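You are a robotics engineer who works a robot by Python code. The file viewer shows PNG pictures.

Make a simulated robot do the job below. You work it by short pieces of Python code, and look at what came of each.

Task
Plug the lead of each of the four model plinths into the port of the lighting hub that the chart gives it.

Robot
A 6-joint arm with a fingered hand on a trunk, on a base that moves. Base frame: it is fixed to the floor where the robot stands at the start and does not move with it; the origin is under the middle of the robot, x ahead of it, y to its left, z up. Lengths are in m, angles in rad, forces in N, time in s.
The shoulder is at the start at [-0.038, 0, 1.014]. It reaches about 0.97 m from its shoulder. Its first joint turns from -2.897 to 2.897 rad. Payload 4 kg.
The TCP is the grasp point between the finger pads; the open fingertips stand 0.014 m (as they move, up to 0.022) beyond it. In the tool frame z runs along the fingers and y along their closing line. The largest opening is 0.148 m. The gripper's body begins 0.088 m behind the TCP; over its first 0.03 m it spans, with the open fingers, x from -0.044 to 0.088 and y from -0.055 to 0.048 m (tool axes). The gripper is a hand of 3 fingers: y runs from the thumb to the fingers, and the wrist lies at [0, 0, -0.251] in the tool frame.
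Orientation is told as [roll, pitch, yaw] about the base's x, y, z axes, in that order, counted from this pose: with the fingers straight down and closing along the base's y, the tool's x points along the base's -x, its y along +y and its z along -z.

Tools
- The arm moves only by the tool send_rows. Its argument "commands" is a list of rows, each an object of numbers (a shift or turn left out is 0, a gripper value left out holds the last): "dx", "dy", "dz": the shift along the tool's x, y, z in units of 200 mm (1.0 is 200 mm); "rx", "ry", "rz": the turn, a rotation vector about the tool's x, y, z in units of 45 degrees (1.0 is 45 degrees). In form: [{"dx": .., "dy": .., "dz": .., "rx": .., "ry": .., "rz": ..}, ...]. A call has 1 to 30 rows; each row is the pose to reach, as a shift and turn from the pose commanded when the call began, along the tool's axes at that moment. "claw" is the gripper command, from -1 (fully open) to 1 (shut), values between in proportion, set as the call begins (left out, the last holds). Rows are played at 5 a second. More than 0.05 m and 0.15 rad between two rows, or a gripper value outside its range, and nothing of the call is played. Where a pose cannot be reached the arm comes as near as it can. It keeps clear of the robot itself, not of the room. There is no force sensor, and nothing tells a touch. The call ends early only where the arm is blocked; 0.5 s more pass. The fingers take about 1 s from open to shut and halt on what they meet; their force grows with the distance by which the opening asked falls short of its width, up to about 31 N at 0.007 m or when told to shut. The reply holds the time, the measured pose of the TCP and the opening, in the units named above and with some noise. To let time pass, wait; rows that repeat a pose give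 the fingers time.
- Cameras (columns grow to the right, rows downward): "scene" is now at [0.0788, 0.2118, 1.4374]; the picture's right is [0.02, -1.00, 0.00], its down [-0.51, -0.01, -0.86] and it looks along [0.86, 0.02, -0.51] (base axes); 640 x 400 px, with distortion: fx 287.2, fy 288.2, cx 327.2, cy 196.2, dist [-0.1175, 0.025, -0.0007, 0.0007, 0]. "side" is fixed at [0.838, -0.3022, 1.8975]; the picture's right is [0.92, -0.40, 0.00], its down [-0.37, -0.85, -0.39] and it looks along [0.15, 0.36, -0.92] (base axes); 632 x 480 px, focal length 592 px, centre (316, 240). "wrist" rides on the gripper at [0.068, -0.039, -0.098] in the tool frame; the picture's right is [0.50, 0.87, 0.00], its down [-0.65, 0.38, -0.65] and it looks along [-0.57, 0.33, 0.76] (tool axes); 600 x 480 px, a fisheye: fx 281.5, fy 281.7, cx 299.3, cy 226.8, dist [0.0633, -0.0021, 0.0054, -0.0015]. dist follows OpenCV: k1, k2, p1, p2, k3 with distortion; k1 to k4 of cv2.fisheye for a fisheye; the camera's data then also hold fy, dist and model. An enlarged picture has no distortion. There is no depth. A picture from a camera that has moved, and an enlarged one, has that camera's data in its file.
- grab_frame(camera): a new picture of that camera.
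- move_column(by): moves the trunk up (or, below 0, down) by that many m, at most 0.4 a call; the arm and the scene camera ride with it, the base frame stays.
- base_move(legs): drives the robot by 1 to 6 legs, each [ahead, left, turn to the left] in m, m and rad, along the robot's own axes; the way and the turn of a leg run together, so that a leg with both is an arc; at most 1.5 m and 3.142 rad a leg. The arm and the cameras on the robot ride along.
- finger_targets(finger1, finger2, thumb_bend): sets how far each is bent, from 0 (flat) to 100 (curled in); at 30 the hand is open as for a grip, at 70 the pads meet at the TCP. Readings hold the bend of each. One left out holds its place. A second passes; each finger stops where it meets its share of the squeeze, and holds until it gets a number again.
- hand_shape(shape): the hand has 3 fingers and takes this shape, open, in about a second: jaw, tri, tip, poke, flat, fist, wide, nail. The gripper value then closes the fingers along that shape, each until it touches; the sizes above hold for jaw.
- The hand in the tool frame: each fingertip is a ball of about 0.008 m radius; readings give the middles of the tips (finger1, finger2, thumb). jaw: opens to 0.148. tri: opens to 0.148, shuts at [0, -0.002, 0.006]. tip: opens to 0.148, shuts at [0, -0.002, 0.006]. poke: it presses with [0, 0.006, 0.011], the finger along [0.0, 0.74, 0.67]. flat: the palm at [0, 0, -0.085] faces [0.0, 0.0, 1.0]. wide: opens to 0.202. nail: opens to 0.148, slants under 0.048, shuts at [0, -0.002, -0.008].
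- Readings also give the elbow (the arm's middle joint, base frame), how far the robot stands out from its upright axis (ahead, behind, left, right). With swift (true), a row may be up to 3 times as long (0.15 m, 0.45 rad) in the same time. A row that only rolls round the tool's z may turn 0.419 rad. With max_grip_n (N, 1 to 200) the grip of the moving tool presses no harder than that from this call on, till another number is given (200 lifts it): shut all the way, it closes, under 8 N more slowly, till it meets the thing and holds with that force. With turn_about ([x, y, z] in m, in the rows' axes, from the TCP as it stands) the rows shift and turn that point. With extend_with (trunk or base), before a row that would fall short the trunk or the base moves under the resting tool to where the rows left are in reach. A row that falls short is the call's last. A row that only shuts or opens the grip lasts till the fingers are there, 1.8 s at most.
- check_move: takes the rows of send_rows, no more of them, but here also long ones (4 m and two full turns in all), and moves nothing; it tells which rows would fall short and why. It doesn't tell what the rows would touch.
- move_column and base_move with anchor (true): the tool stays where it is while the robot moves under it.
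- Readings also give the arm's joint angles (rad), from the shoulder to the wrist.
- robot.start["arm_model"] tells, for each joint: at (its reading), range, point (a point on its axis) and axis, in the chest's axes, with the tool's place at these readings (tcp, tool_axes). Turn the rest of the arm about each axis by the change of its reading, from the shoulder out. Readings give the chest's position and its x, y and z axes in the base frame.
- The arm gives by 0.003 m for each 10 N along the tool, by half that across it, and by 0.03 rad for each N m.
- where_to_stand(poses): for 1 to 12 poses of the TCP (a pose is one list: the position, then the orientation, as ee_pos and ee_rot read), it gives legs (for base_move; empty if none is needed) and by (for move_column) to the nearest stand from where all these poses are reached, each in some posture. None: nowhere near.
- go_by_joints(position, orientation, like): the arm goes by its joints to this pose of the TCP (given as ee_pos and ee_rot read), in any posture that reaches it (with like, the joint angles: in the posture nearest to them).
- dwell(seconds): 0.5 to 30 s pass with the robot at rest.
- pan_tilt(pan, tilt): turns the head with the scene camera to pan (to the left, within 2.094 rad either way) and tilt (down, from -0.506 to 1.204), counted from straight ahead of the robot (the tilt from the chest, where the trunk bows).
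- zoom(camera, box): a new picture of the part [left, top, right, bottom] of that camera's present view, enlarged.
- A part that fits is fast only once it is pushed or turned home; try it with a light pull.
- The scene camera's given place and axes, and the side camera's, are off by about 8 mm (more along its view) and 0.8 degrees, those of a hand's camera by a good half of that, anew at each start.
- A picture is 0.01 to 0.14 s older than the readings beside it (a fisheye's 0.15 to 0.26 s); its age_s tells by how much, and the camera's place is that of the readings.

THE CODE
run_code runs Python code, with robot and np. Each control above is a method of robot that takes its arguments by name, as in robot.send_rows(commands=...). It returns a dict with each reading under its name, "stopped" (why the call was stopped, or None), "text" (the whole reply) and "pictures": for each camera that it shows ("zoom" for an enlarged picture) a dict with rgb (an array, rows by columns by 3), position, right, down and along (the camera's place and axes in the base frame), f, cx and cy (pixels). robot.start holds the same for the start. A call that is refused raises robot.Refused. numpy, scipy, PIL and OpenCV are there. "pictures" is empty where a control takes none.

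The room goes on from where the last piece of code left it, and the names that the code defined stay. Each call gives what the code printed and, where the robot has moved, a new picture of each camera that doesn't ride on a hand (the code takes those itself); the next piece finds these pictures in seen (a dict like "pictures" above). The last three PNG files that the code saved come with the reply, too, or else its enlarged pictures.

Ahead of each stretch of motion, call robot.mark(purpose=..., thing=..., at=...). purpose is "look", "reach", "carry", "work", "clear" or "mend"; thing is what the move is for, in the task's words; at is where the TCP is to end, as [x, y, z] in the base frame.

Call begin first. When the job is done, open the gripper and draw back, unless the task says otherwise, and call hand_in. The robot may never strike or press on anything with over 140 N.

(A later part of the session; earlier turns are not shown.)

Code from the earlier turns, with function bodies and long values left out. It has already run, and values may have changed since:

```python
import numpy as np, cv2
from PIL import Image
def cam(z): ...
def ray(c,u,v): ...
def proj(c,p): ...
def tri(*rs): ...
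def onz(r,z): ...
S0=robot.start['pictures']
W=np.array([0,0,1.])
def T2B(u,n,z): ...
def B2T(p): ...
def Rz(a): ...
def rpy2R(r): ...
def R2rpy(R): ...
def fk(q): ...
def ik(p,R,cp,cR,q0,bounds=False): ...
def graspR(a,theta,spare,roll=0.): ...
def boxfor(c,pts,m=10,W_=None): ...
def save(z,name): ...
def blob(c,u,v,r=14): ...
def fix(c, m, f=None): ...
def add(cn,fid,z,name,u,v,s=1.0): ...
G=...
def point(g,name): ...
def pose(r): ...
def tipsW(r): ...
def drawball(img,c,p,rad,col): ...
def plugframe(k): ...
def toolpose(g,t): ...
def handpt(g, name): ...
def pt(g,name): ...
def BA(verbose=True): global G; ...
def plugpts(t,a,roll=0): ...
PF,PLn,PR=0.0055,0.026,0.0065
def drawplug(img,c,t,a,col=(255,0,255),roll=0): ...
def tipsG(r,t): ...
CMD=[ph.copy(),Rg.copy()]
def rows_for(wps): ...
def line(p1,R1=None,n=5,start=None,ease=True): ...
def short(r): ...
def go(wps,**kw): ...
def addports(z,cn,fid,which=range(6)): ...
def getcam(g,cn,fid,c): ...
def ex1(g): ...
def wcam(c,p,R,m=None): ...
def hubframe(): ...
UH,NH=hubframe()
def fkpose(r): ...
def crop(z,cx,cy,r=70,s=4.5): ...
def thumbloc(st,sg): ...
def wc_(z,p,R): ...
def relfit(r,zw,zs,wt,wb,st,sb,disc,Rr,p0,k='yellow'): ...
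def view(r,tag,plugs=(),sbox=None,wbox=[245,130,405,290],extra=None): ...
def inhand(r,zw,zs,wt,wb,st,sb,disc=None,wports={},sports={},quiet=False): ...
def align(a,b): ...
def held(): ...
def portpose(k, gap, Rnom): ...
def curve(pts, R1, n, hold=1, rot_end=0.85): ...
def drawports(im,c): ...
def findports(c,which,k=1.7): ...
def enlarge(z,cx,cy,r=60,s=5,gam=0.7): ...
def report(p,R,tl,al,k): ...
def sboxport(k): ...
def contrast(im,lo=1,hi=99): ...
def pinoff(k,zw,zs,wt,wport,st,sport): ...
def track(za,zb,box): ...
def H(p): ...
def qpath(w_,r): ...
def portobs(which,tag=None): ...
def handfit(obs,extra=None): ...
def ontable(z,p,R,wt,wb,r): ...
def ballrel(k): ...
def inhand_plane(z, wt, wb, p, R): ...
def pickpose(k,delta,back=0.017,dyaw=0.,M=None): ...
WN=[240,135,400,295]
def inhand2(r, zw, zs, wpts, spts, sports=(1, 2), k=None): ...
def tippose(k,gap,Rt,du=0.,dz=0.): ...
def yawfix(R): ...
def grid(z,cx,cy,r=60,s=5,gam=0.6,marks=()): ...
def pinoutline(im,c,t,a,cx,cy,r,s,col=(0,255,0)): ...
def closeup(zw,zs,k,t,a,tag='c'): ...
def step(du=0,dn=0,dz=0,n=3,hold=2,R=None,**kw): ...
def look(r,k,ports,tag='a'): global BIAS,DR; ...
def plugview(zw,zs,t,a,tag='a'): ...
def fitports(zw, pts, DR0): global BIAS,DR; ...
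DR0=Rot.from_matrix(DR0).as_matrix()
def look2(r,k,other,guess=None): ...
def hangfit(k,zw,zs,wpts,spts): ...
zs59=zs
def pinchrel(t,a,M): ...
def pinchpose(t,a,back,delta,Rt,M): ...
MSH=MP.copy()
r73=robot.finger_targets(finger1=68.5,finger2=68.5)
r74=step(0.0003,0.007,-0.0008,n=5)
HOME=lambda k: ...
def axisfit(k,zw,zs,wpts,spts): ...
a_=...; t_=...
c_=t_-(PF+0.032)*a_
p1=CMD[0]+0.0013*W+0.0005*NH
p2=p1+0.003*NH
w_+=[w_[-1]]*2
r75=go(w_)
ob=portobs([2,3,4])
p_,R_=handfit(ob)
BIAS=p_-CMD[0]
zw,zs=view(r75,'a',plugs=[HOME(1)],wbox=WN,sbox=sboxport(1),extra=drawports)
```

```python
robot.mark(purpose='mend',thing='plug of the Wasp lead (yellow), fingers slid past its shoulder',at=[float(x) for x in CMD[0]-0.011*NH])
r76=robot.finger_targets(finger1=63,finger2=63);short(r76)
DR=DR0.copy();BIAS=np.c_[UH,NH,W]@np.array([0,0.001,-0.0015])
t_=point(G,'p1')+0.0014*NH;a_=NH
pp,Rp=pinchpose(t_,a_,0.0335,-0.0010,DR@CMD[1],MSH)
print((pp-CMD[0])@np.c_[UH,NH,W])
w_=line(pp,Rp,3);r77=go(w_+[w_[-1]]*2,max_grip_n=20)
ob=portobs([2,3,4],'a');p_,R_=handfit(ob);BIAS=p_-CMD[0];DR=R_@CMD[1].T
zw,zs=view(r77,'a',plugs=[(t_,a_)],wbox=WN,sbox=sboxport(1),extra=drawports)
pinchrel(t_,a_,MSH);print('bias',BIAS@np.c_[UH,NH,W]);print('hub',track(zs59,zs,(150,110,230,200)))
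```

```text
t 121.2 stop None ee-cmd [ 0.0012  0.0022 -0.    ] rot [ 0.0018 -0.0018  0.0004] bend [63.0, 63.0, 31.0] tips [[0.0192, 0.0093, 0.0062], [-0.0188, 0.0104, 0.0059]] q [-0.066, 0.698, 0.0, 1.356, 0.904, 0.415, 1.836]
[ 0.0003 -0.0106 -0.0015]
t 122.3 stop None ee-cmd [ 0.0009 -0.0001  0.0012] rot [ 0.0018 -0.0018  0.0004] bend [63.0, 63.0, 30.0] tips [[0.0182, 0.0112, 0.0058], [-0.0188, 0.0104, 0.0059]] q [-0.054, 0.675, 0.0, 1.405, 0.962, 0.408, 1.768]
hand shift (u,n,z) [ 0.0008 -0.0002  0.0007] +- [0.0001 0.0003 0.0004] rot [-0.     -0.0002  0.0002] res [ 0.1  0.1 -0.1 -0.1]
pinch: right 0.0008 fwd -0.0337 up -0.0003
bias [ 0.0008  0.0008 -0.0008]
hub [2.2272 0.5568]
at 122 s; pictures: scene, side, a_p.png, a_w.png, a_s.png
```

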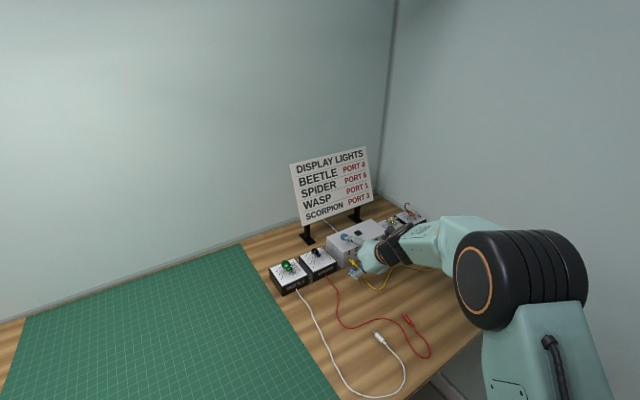

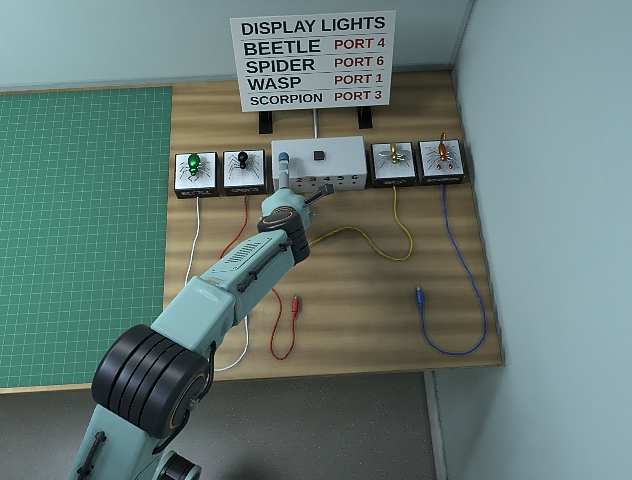

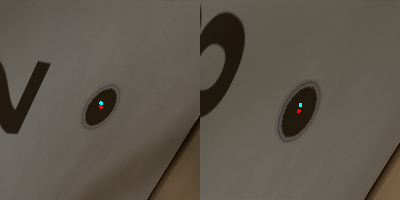

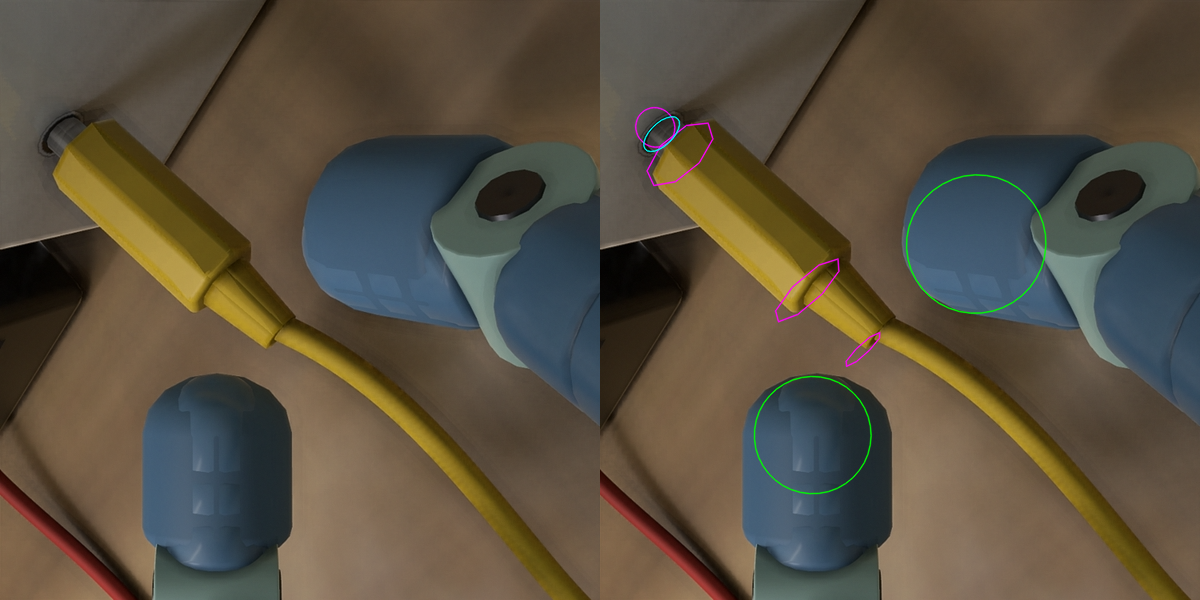

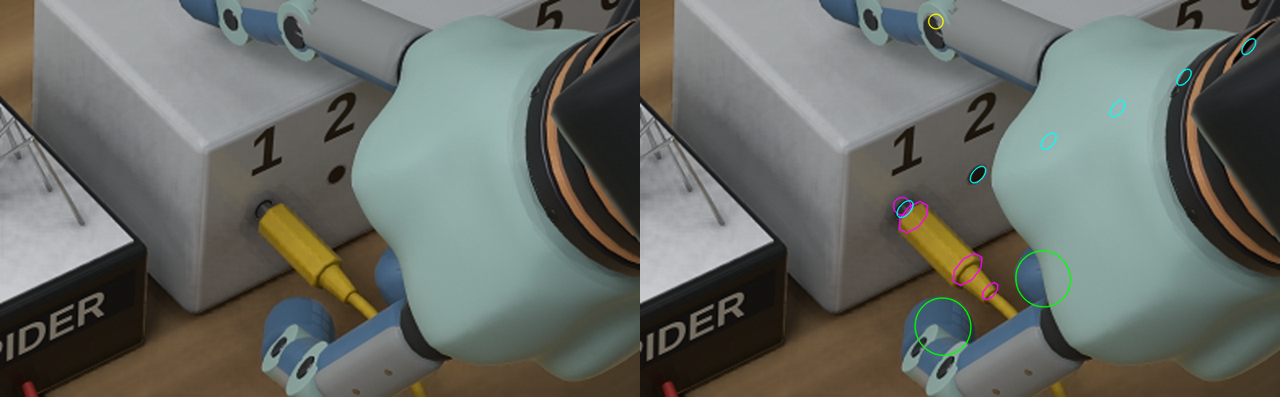

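```python
t_,a_=hangfit(1,zw,zs,{0.0055:(85,153),0.0315:(222,280),0.042:(284,333)},{0.0055:(274,221),0.0315:(329,274),0.042:(351,297)})
plugview(zw,zs,t_,a_);pinchrel(t_,a_,MSH)
c_=t_-(PF+0.032)*a_;print('axis point at pinch',H(c_)-[-0.07,0,0.8328])
```

```text
tip depth 0.0037 yaw 2.3 pitch 4.1 off [ 0.0001 -0.0004] res [ 0.   0.1  1.  -0.1 -0.3  0.6 -1.2 -1.6 -0.3 -0.   0.6  0.   0.1 -0.7]
pinch: right -0.0008 fwd -0.0335 up 0.0028
axis point at pinch [ 0.0014 -0.0362 -0.003 ]
at 122 s; pictures: a_v.png
```

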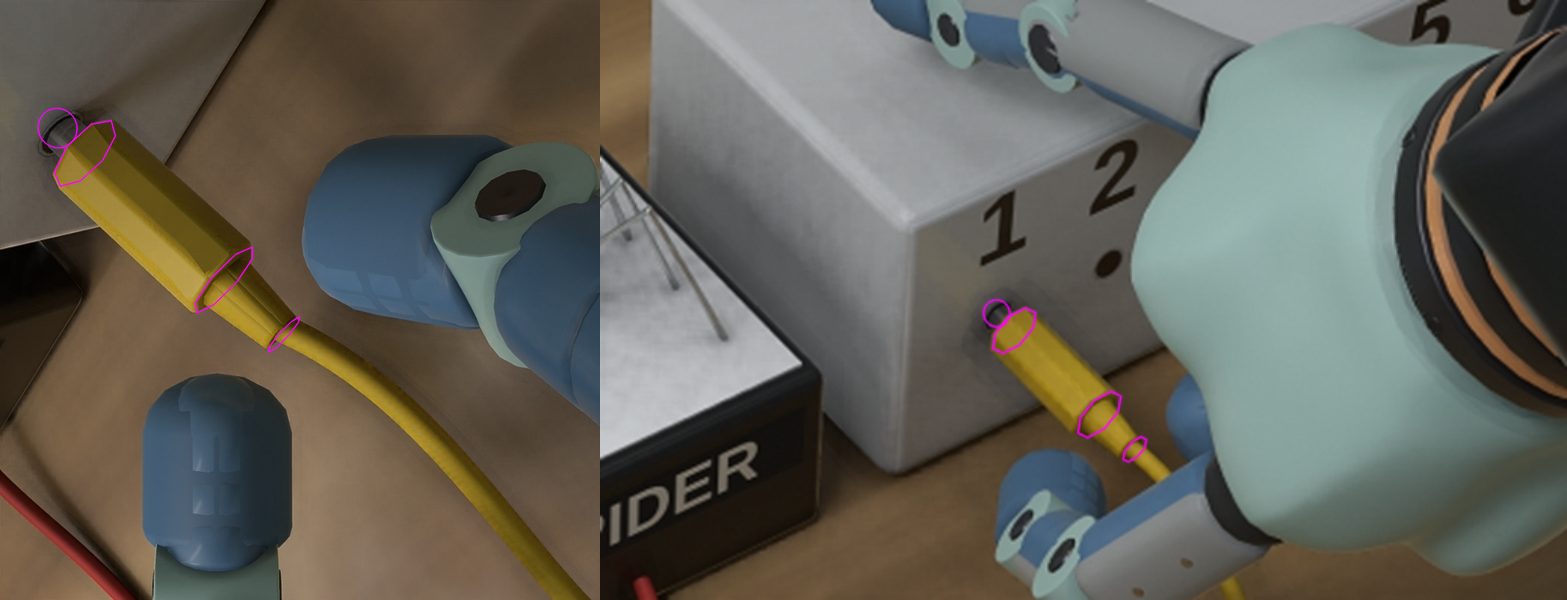

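```python
r78=step(0.0005,0.0,-0.0036,n=2,hold=1)
r79=robot.finger_targets(finger1=70,finger2=70);short(r79)
ob=portobs([2,3,4]);p_,R_=handfit(ob);BIAS=p_-CMD[0];DR=R_@CMD[1].T
zw,zs=view(r79,'a',plugs=[(t_,a_)],wbox=WN,sbox=sboxport(1),extra=drawports)
for t in r79['fingertips'][:2]: pinchrel(t_,a_,np.array(t))
print('bias',BIAS@np.c_[UH,NH,W]);print('hub',track(zs59,zs,(150,110,230,200)))
```

```text
t 123.2 stop None ee-cmd [0.     0.0006 0.0008] rot [ 0.0018 -0.0018  0.0004] bend [63.0, 63.0, 30.0] tips [[0.0182, 0.0112, 0.0058], [-0.0188, 0.0104, 0.0059]] q [-0.054, 0.681, 0.0, 1.405, 0.972, 0.405, 1.756]
t 124.5 stop None ee-cmd [-0.0004 -0.0021 -0.0009] rot [ 0.0018 -0.0018  0.0004] bend [69.0, 69.0, 30.0] tips [[0.0092, 0.0054, 0.0072], [-0.0092, 0.0046, 0.0072]] q [-0.054, 0.681, 0.0, 1.407, 0.974, 0.405, 1.754]
hand shift (u,n,z) [-0.0005 -0.0005 -0.0009] +- [0.0001 0.0003 0.0004] rot [ 0.0004  0.0012 -0.0018] res [-0.7 -0.4  0.6  0.3]
pinch: right 0.0084 fwd -0.0338 up -0.0025
pinch: right -0.0100 fwd -0.0325 up -0.0021
bias [ 0.0002  0.0003 -0.0017]
hub [1.1419 0.5185]
at 125 s; pictures: scene, side, a_w.png, a_s.png
```

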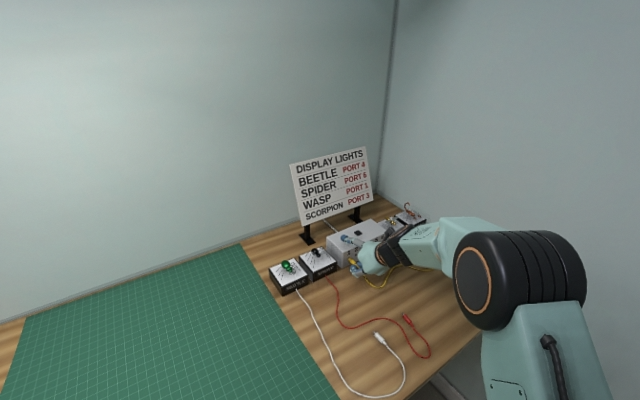

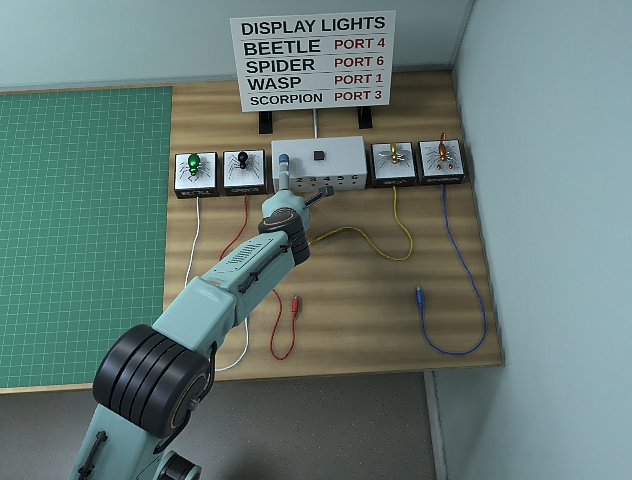

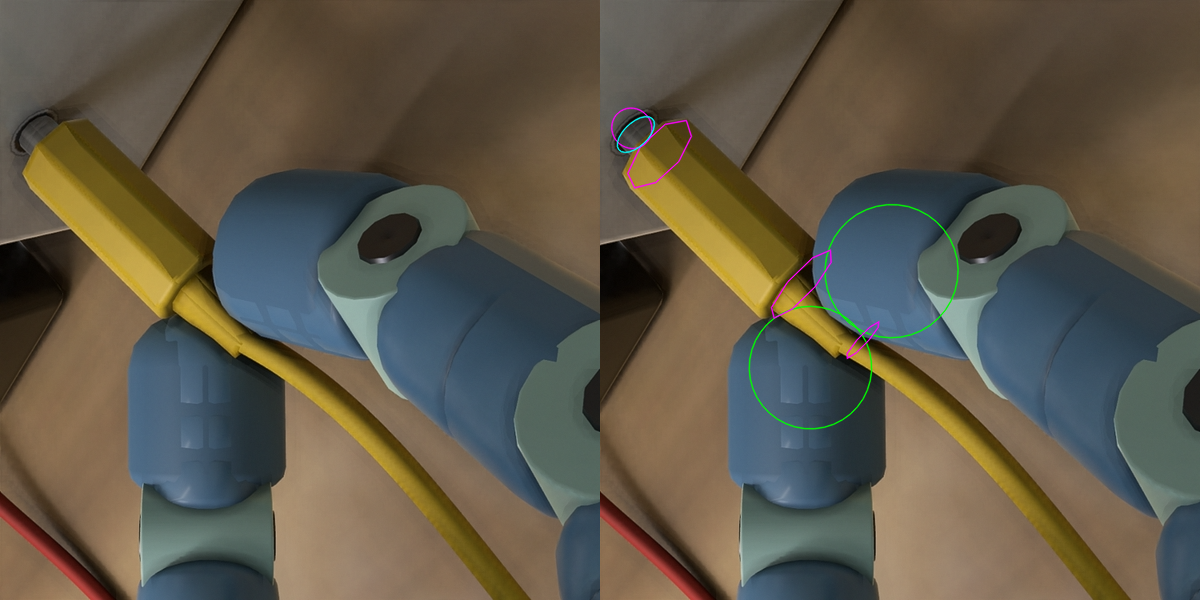

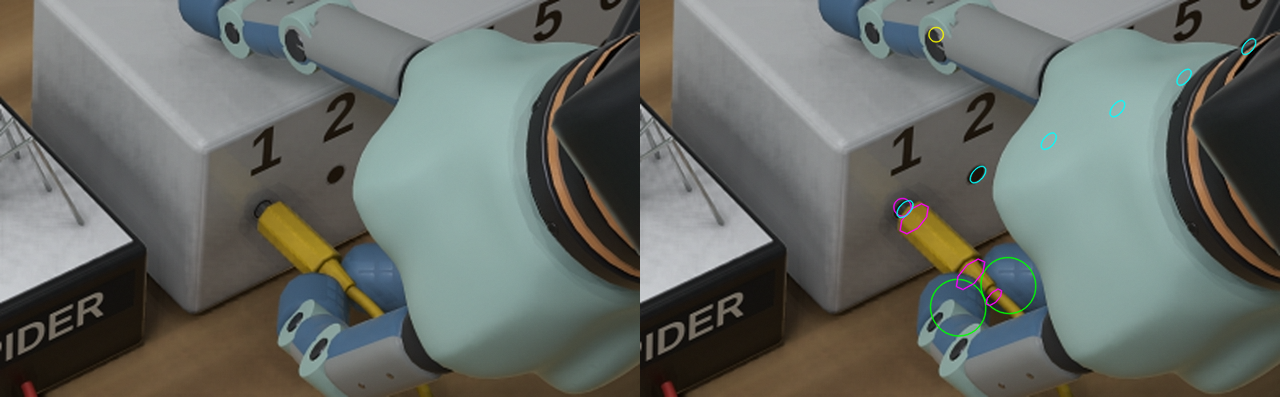

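```python
DR=DR0.copy()
ob=portobs([2]);
def ex(p,R):
    c=wc_(zw,p,R);return (proj(c,point(G,'p1'))-np.array([34.5,132.0]))/1.0
p_,R_=handfit(ob,ex);BIAS=p_-CMD[0];DR=R_@CMD[1].T
t_,a_=hangfit(1,zw,zs,{0.0055:(55,152),0.0315:(186,280),0.042:(243,346)},{0.0055:(273,220),0.0315:(327,264),0.042:(349,286)})
plugview(zw,zs,t_,a_)
for t in r79['fingertips'][:2]: pinchrel(t_,a_,np.array(t))
c_=t_-(PF+0.032)*a_;print('axis point at pinch',H(c_)-[-0.07,0,0.8328]);print('bias',BIAS@np.c_[UH,NH,W])
closeup(zw,zs,1,t_,a_)
x=proj(getcam(G,'scene','sc1',{**S0['scene']}),c_)
zs2=robot.zoom(camera='scene',box=[int(x[0]-14),int(x[1]-10),int(x[0]+14),int(x[1]+10)]);c2=getcam(G,'scene','sc1',cam(zs2));im=c2['rgb'].copy()
for t in r79['fingertips'][:2]: drawball(im,c2,CMD[0]+BIAS+DR@CMD[1]@np.array(t),0.008,(0,255,0))
drawplug(im,c2,t_,a_);Image.fromarray(np.hstack([c2['rgb'],im])).save('c_s.png')
```

```text
hand shift (u,n,z) [ 0.0002 -0.0005  0.0003] +- [0.0002 0.0005 0.0006] rot [-0.0001 -0.0002  0.0003] res [-0.1 -0.1  0.1  0.1]
tip depth 0.0041 yaw 2.3 pitch -1.4 off [-0.     -0.0005] res [ 0.2 -0.8 -0.6  2.2 -0.7 -1.4 -1.2 -1.8  0.8  1.6  2.   0.6 -0.  -1.1]
pinch: right 0.0086 fwd -0.0343 up -0.0057
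pinch: right -0.0098 fwd -0.0331 up -0.0052
axis point at pinch [ 0.0014 -0.0358  0.0004]
bias [ 0.0004 -0.0002 -0.0013]
pred t [ 29.9099 124.0526] port [ 34.647  132.1247]
pred t [260.9245 206.8801] port [264.5646 208.571 ]
at 125 s; pictures: a_v.png, c_w.png, c_s.png
```

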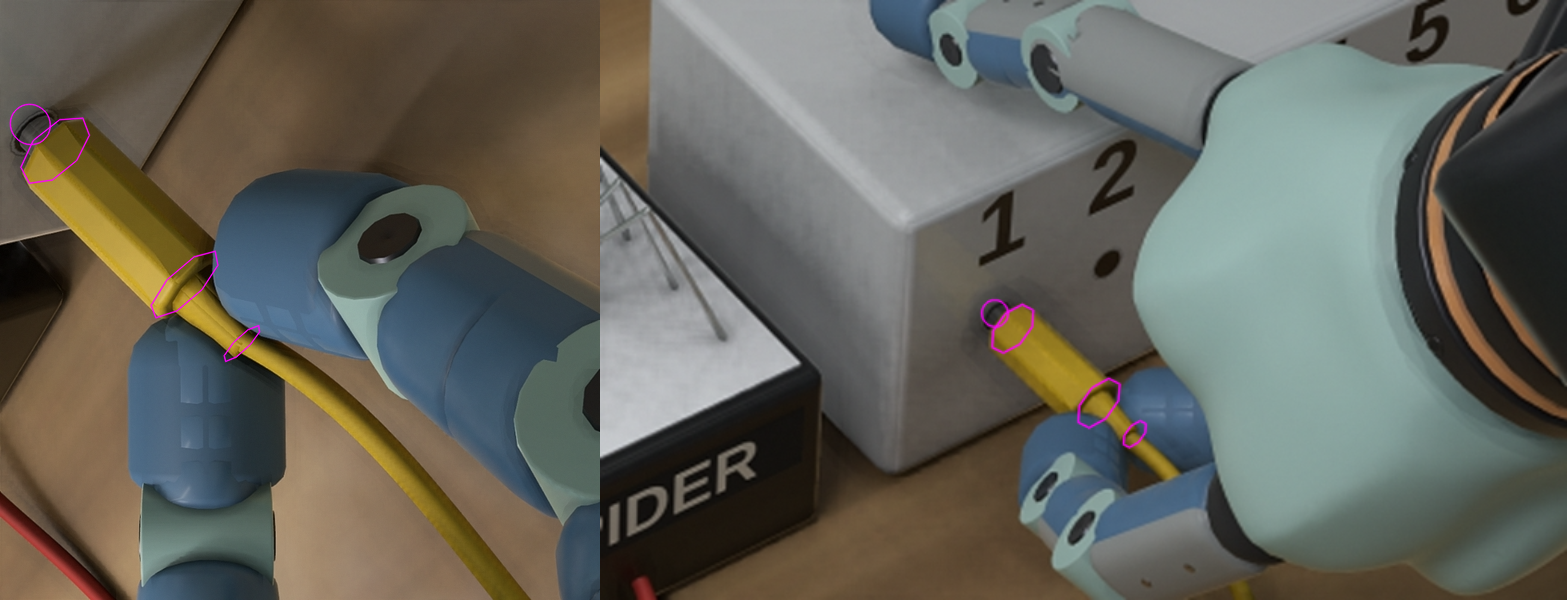

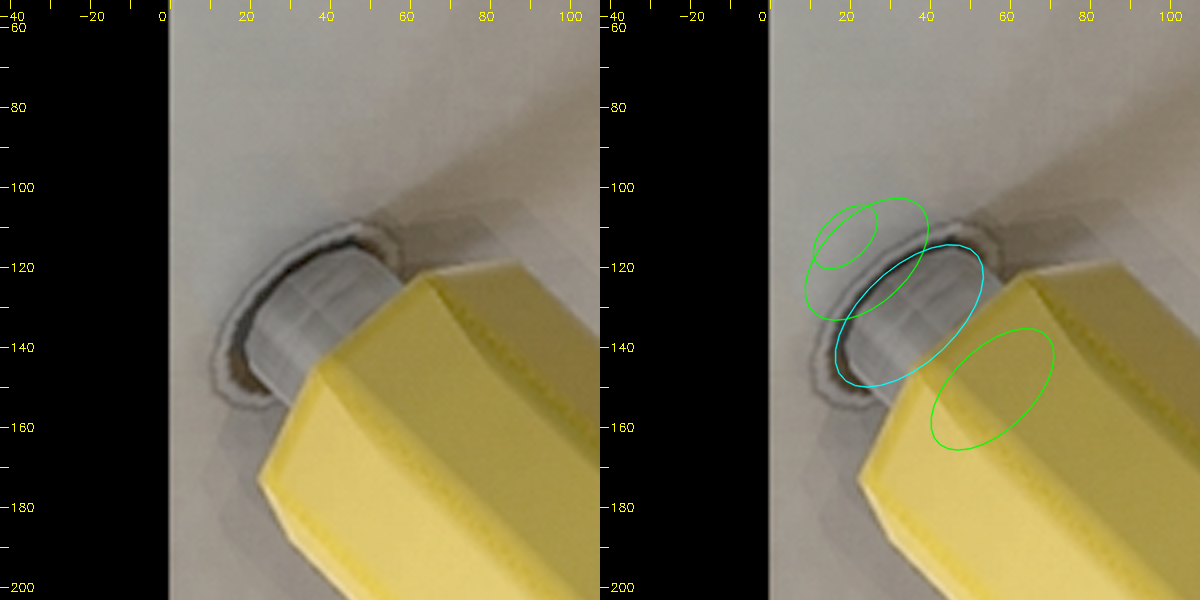

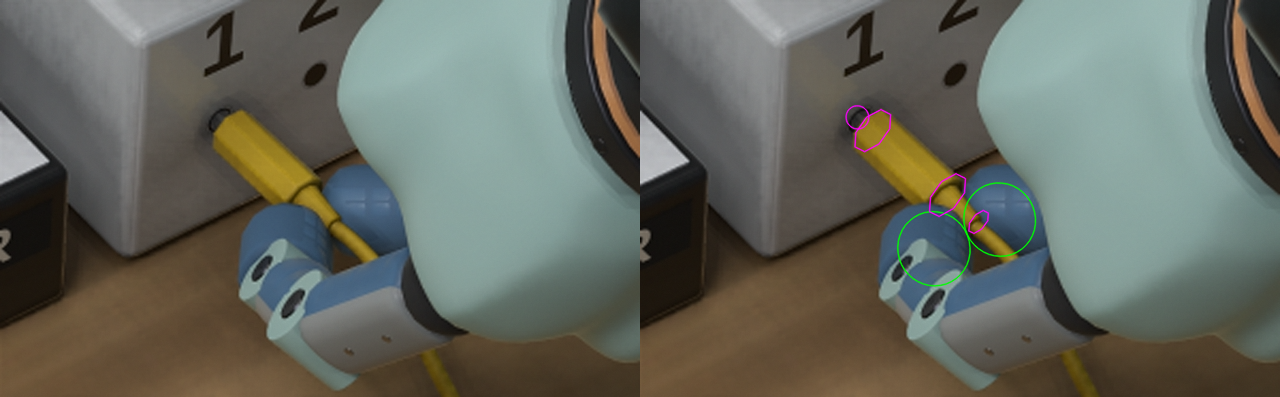

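```python
r80=robot.finger_targets(finger1=65,finger2=65);short(r80)
r81=step(0.0003,0.0005,0.0042,n=2,hold=2)
def refit(r,k,others,pk=None):
    global BIAS,DR
    zw=robot.zoom(camera='wrist',box=WC)
    DR=DR0.copy();ob=portobs(others);p_,R_=handfit(ob);BIAS=p_-CMD[0];DR=R_@CMD[1].T
    print('bias',BIAS@np.c_[UH,NH,W])
WC=[225,120,395,290]
refit(r81,1,[2])
zw,zs=view(r81,'a',plugs=[(t_,a_)],wbox=WN,sbox=sboxport(1),extra=drawports)
pinchrel(t_,a_,MSH)
```

```text
t 125.6 stop None ee-cmd [0.0001 0.001  0.0013] rot [ 0.0018 -0.0018  0.0004] bend [65.0, 65.0, 30.0] tips [[0.0147, 0.0088, 0.0062], [-0.016, 0.0081, 0.0061]] q [-0.054, 0.682, 0.0, 1.405, 0.974, 0.405, 1.756]
t 126.5 stop None ee-cmd [-0.0003 -0.0008 -0.001 ] rot [ 0.0018 -0.0018  0.0004] bend [65.0, 65.0, 30.0] tips [[0.0147, 0.0088, 0.0062], [-0.0149, 0.0084, 0.006]] q [-0.052, 0.675, 0.0, 1.405, 0.963, 0.408, 1.766]
hand shift (u,n,z) [ 0.0008 -0.0005 -0.0006] +- [0.0004 0.0018 0.0024] rot [-0.  0. -0.] res [ 0. -0.]
bias [ 0.0012 -0.0007 -0.002 ]
pinch: right 0.0004 fwd -0.0350 up -0.0013
at 127 s; pictures: scene, side, a_w.png, a_s.png
```

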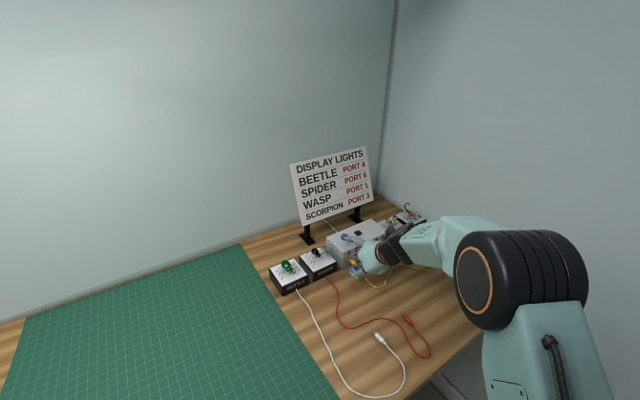

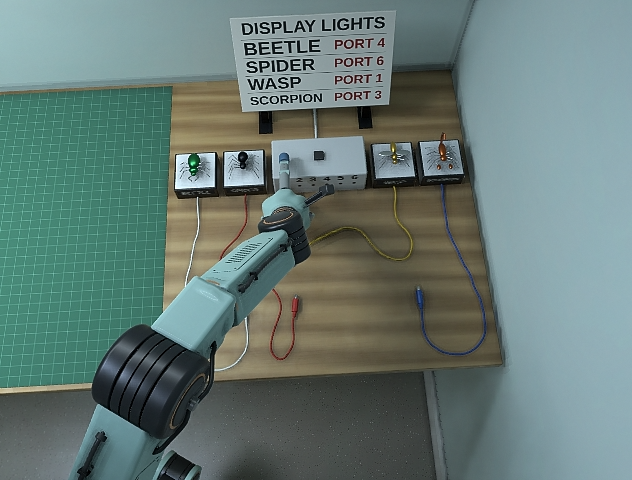

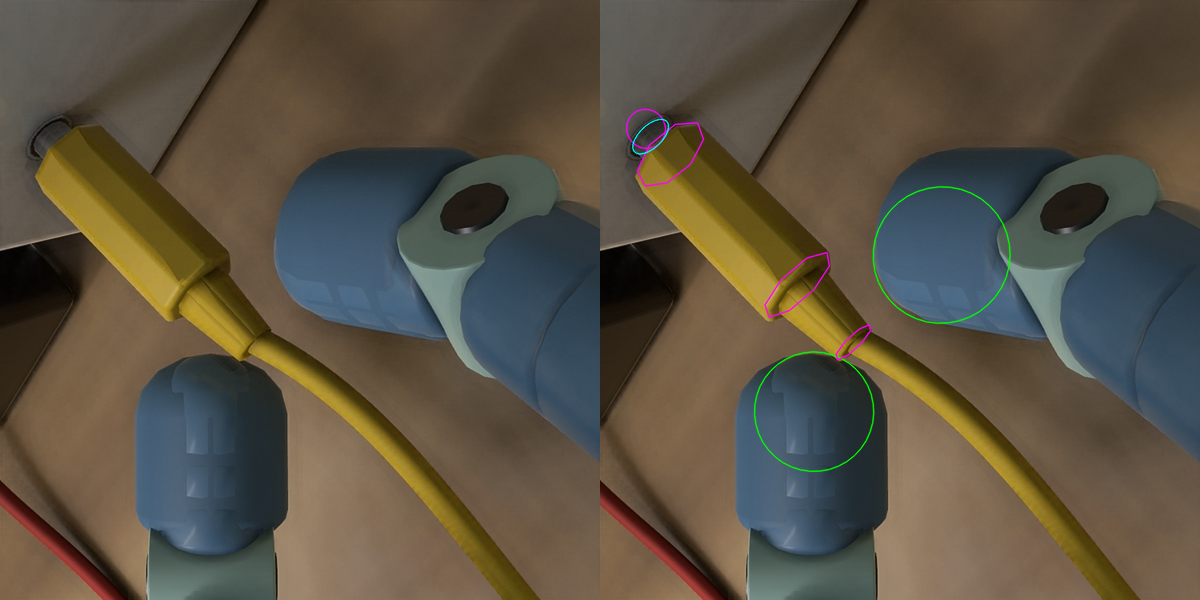

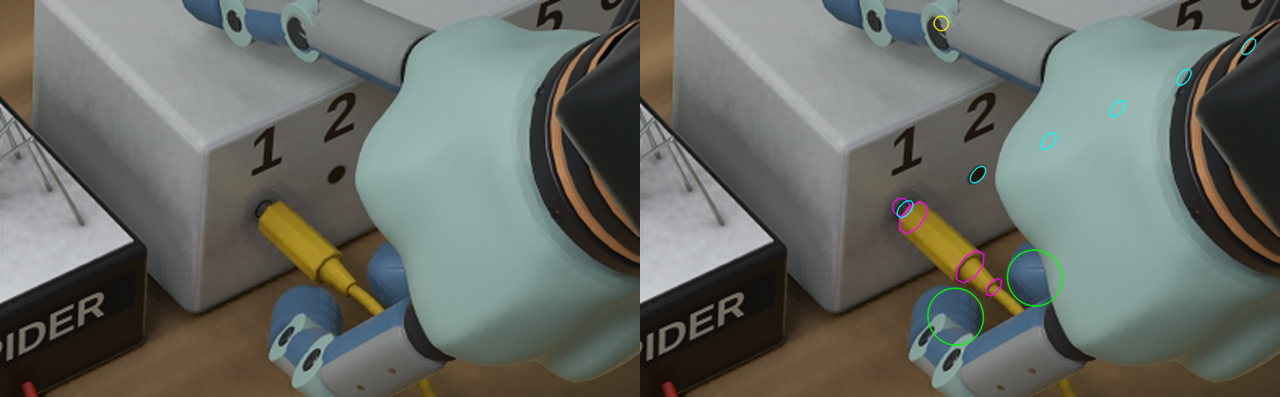

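```python
def fit2(zw,k,px,others):
    global BIAS,DR
    DR=DR0.copy();ob=portobs(others)
    ex=lambda p,R:(proj(wc_(zw,p,R),point(G,f'p{k}'))-np.array(px))/1.0
    p_,R_=handfit(ob,ex);BIAS=p_-CMD[0];DR=R_@CMD[1].T;print('bias',BIAS@np.c_[UH,NH,W])
fit2(zw,1,(50.5,137.3),[2])
t_,a_=hangfit(1,zw,zs,{0.0055:(70,157),0.0315:(199,287),0.042:(256,345)},{0.0055:(274,220),0.0315:(329,266),0.042:(351,288)})
closeup(zw,zs,1,t_,a_);pinchrel(t_,a_,MSH)
c_=t_-(PF+0.032)*a_;print('axis point at pinch',H(c_)-[-0.07,0,0.8328])
```

```text
hand shift (u,n,z) [-0.0002  0.0003 -0.0004] +- [0.0002 0.0005 0.0006] rot [ 0.0001  0.0003 -0.0005] res [ 0.2  0.1 -0.3 -0.2]
bias [ 0.001  -0.0004 -0.0023]
tip depth 0.0038 yaw 2.2 pitch -1.0 off [ 0.     -0.0003] res [ 0.5 -0.2  0.2  0.4 -0.2  0.1 -1.4 -1.8 -0.1  0.7  1.  -0.1  0.  -0.6]
pred t [ 45.5586 130.7116] port [ 50.2314 137.1162]
pred t [261.67   206.7748] port [264.5646 208.571 ]
pinch: right 0.0003 fwd -0.0344 up -0.0016
axis point at pinch [ 0.0013 -0.0361  0.0003]
at 127 s; pictures: c_w.png, c_s.png
```

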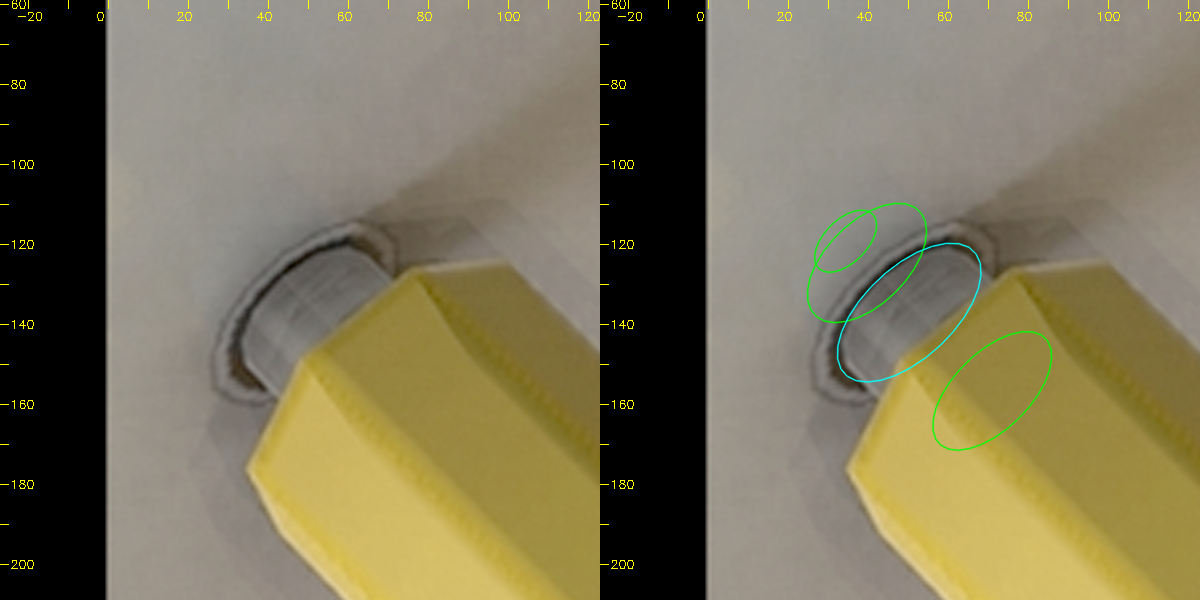

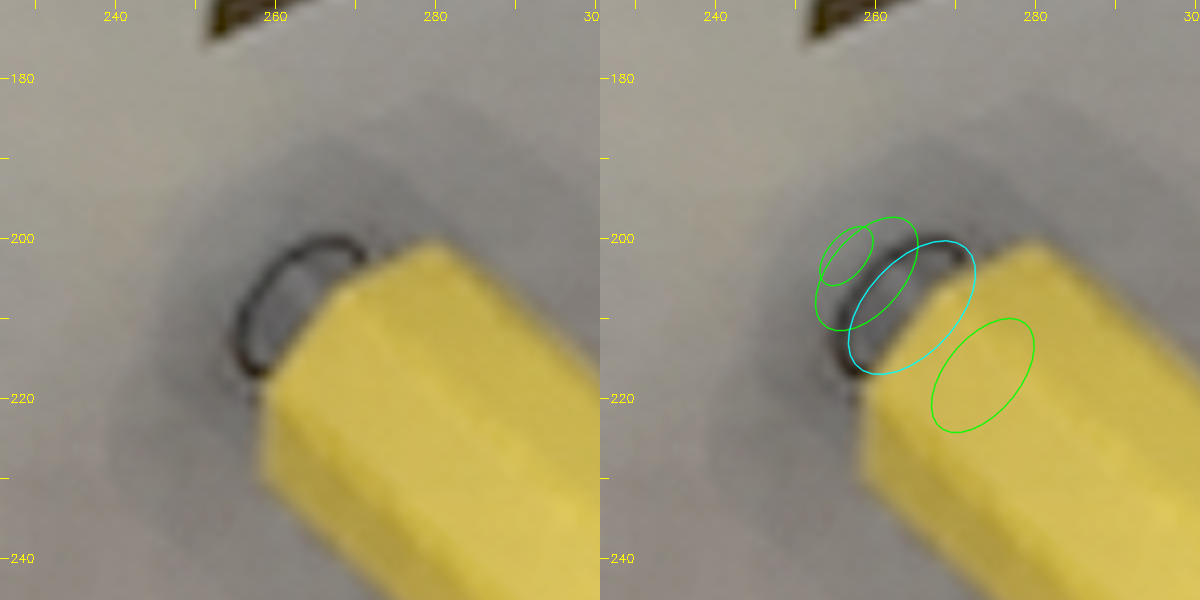

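```python
r82=step(-0.0008,0.002,0.0021,n=2,hold=1)
r83=robot.finger_targets(finger1=70,finger2=70);short(r83)
zw,zs=view(r83,'a',plugs=[(t_,a_)],wbox=WN,sbox=sboxport(1),extra=drawports)
print('hub',track(zs59,zs,(150,110,230,200)))
```

```text
t 127.2 stop None ee-cmd [0.0007 0.001  0.001 ] rot [ 0.0018 -0.0018  0.0004] bend [65.0, 65.0, 30.0] tips [[0.0147, 0.0088, 0.0062], [-0.0149, 0.0084, 0.006]] q [-0.056, 0.679, 0.0, 1.393, 0.944, 0.412, 1.787]
t 128.5 stop None ee-cmd [-0.0002 -0.0005 -0.0003] rot [-0.0001 -0.0011  0.0004] bend [69.0, 68.0, 30.0] tips [[0.009, 0.0039, 0.0076], [-0.0084, 0.0034, 0.0083]] q [-0.056, 0.677, 0.0, 1.398, 0.944, 0.412, 1.785]
hub [0.918 0.455]
at 128 s; pictures: scene, side, a_w.png, a_s.png
```

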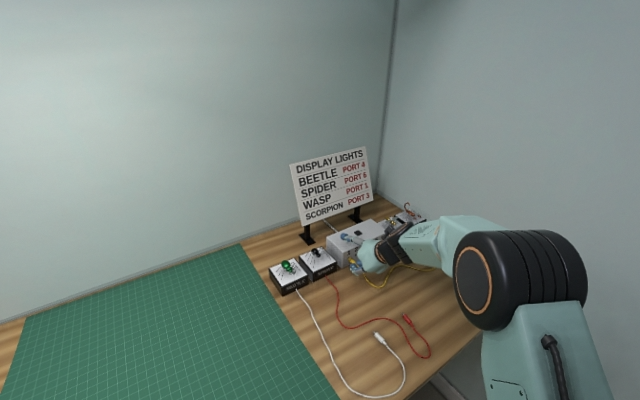

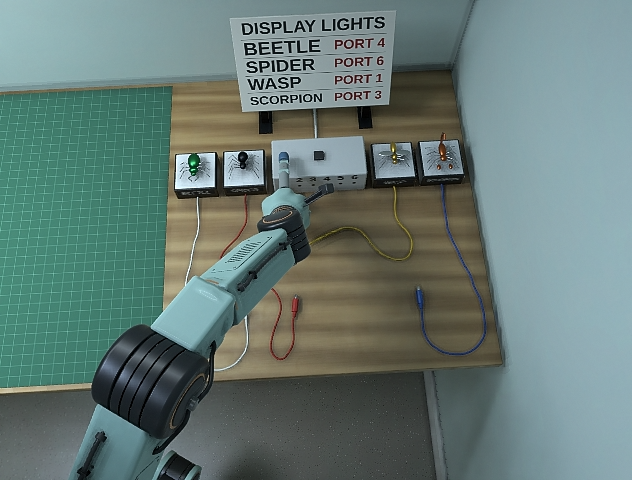

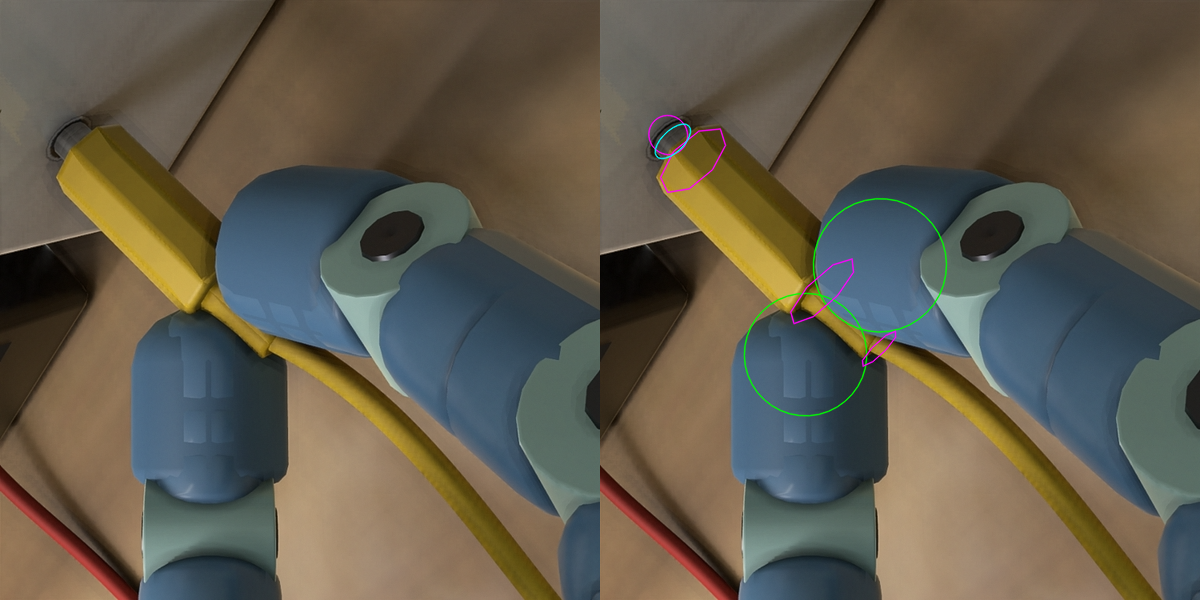

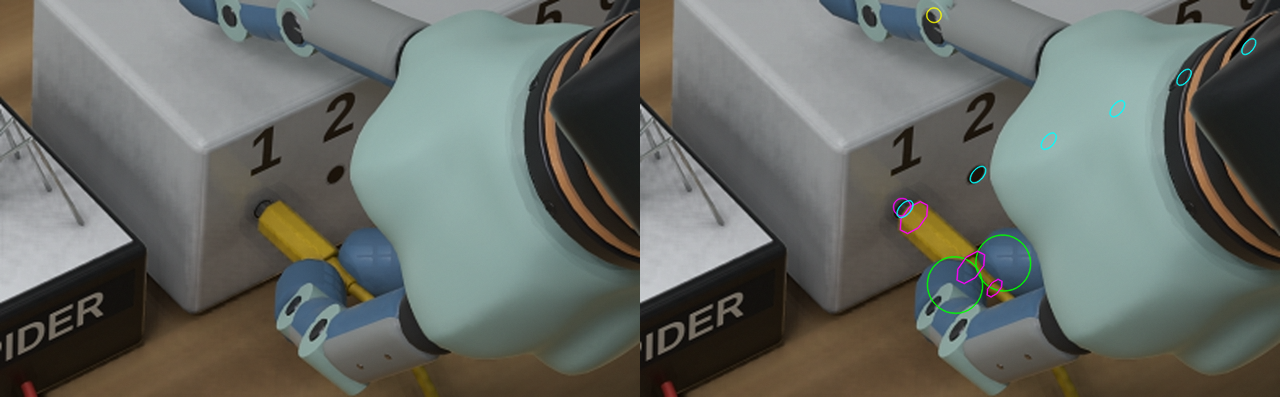

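```python
robot.mark(purpose='work',thing='plug of the Wasp lead (yellow), pushed home in port 1',at=[float(x) for x in CMD[0]+0.006*NH])
r84=step(-0.0006,0.006,0.0,n=3,hold=2)
zw,zs=view(r84,'a',plugs=[HOME(1)],wbox=WN,sbox=sboxport(1),extra=drawports)
print('hub',track(zs59,zs,(150,110,230,200)))
```

```text
t 129.9 stop None ee-cmd [-0.     -0.0028 -0.0009] rot [-0.0032 -0.0011  0.0004] bend [68.0, 69.0, 30.0] tips [[0.0113, 0.0045, 0.0064], [-0.0079, 0.0054, 0.007]] q [-0.063, 0.684, 0.0, 1.379, 0.915, 0.414, 1.822]
hub [0.4255 0.7185]
at 130 s; pictures: scene, side, a_w.png, a_s.png
```

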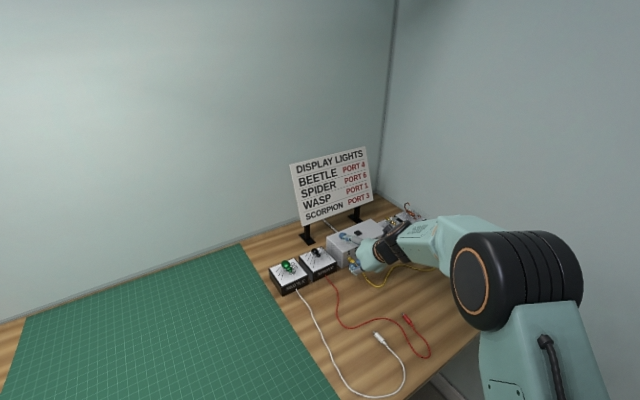

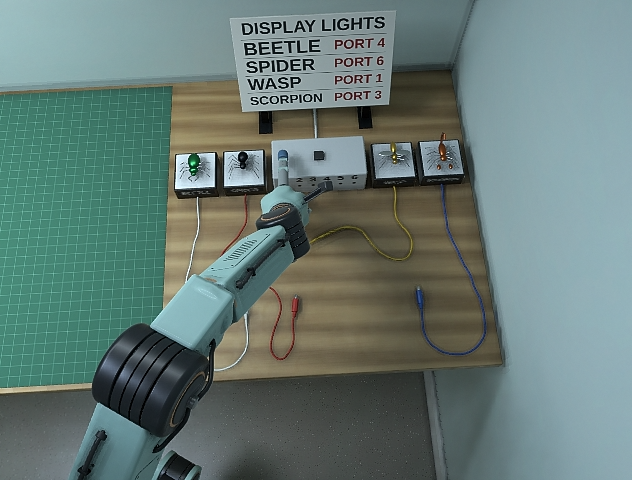

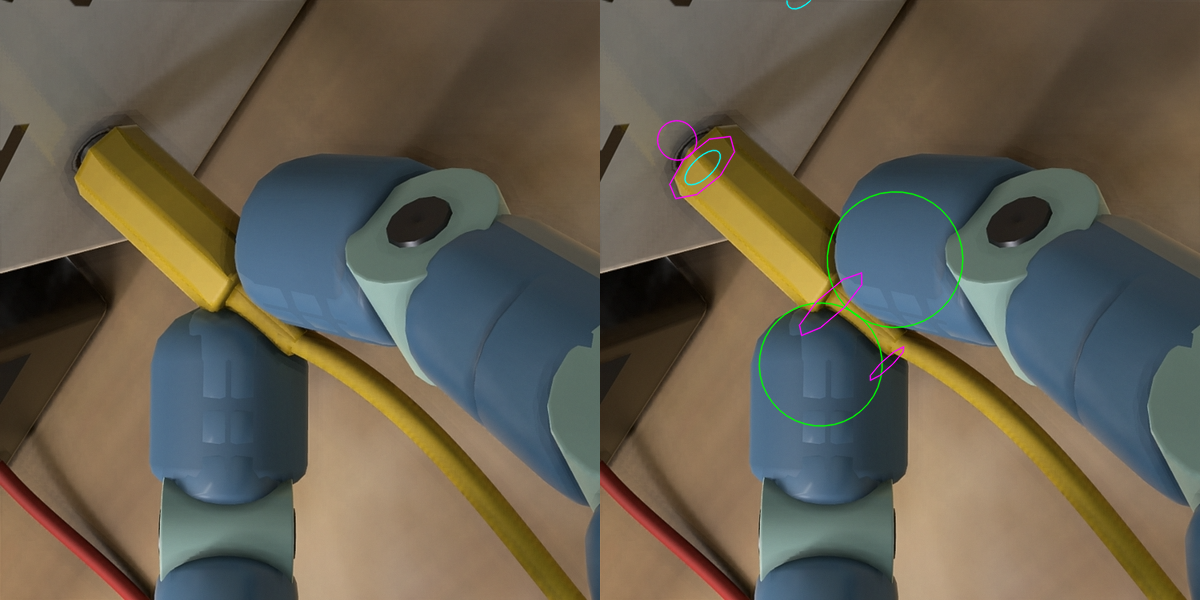

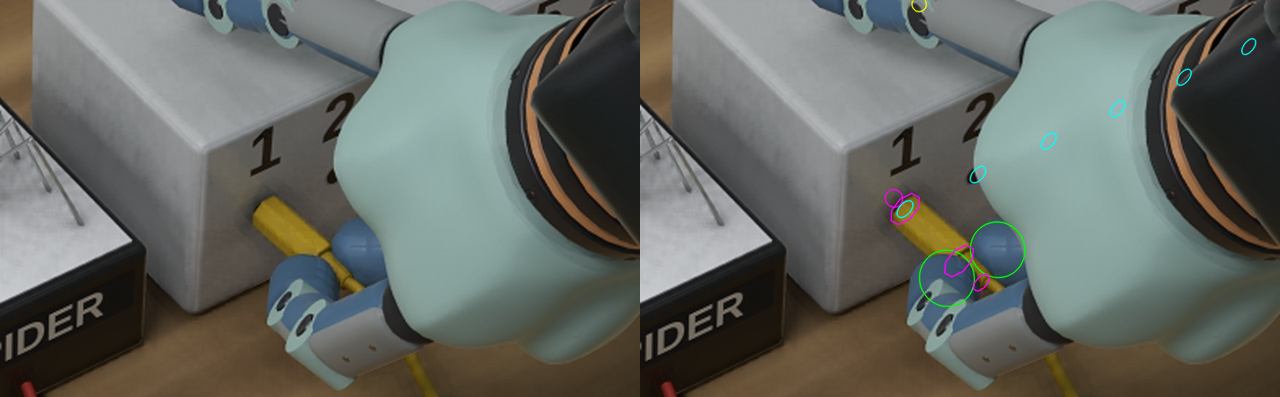

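```python
r85=step(-0.0008,0.004,0.0,n=3,hold=2)
refit(r85,1,[2])
zw,zs=view(r85,'a',plugs=[HOME(1)],wbox=WN,sbox=sboxport(1),extra=drawports)
print('hub',track(zs59,zs,(150,110,230,200)))
```

```text
t 131.0 stop None ee-cmd [-0.0008 -0.004  -0.0006] rot [-0.0026 -0.0024 -0.0016] bend [69.0, 68.0, 30.0] tips [[0.0094, 0.0047, 0.0066], [-0.0093, 0.0061, 0.0069]] q [-0.066, 0.689, 0.0, 1.367, 0.895, 0.415, 1.845]
hand shift (u,n,z) [-0.0009 -0.0024 -0.0011] +- [0.0004 0.0017 0.0025] rot [-0.      0.0001 -0.    ] res [0. 0.]
bias [ 0.0001 -0.0028 -0.0034]
hub [-0.3215  0.5867]
at 131 s; pictures: scene, side, a_w.png, a_s.png
```

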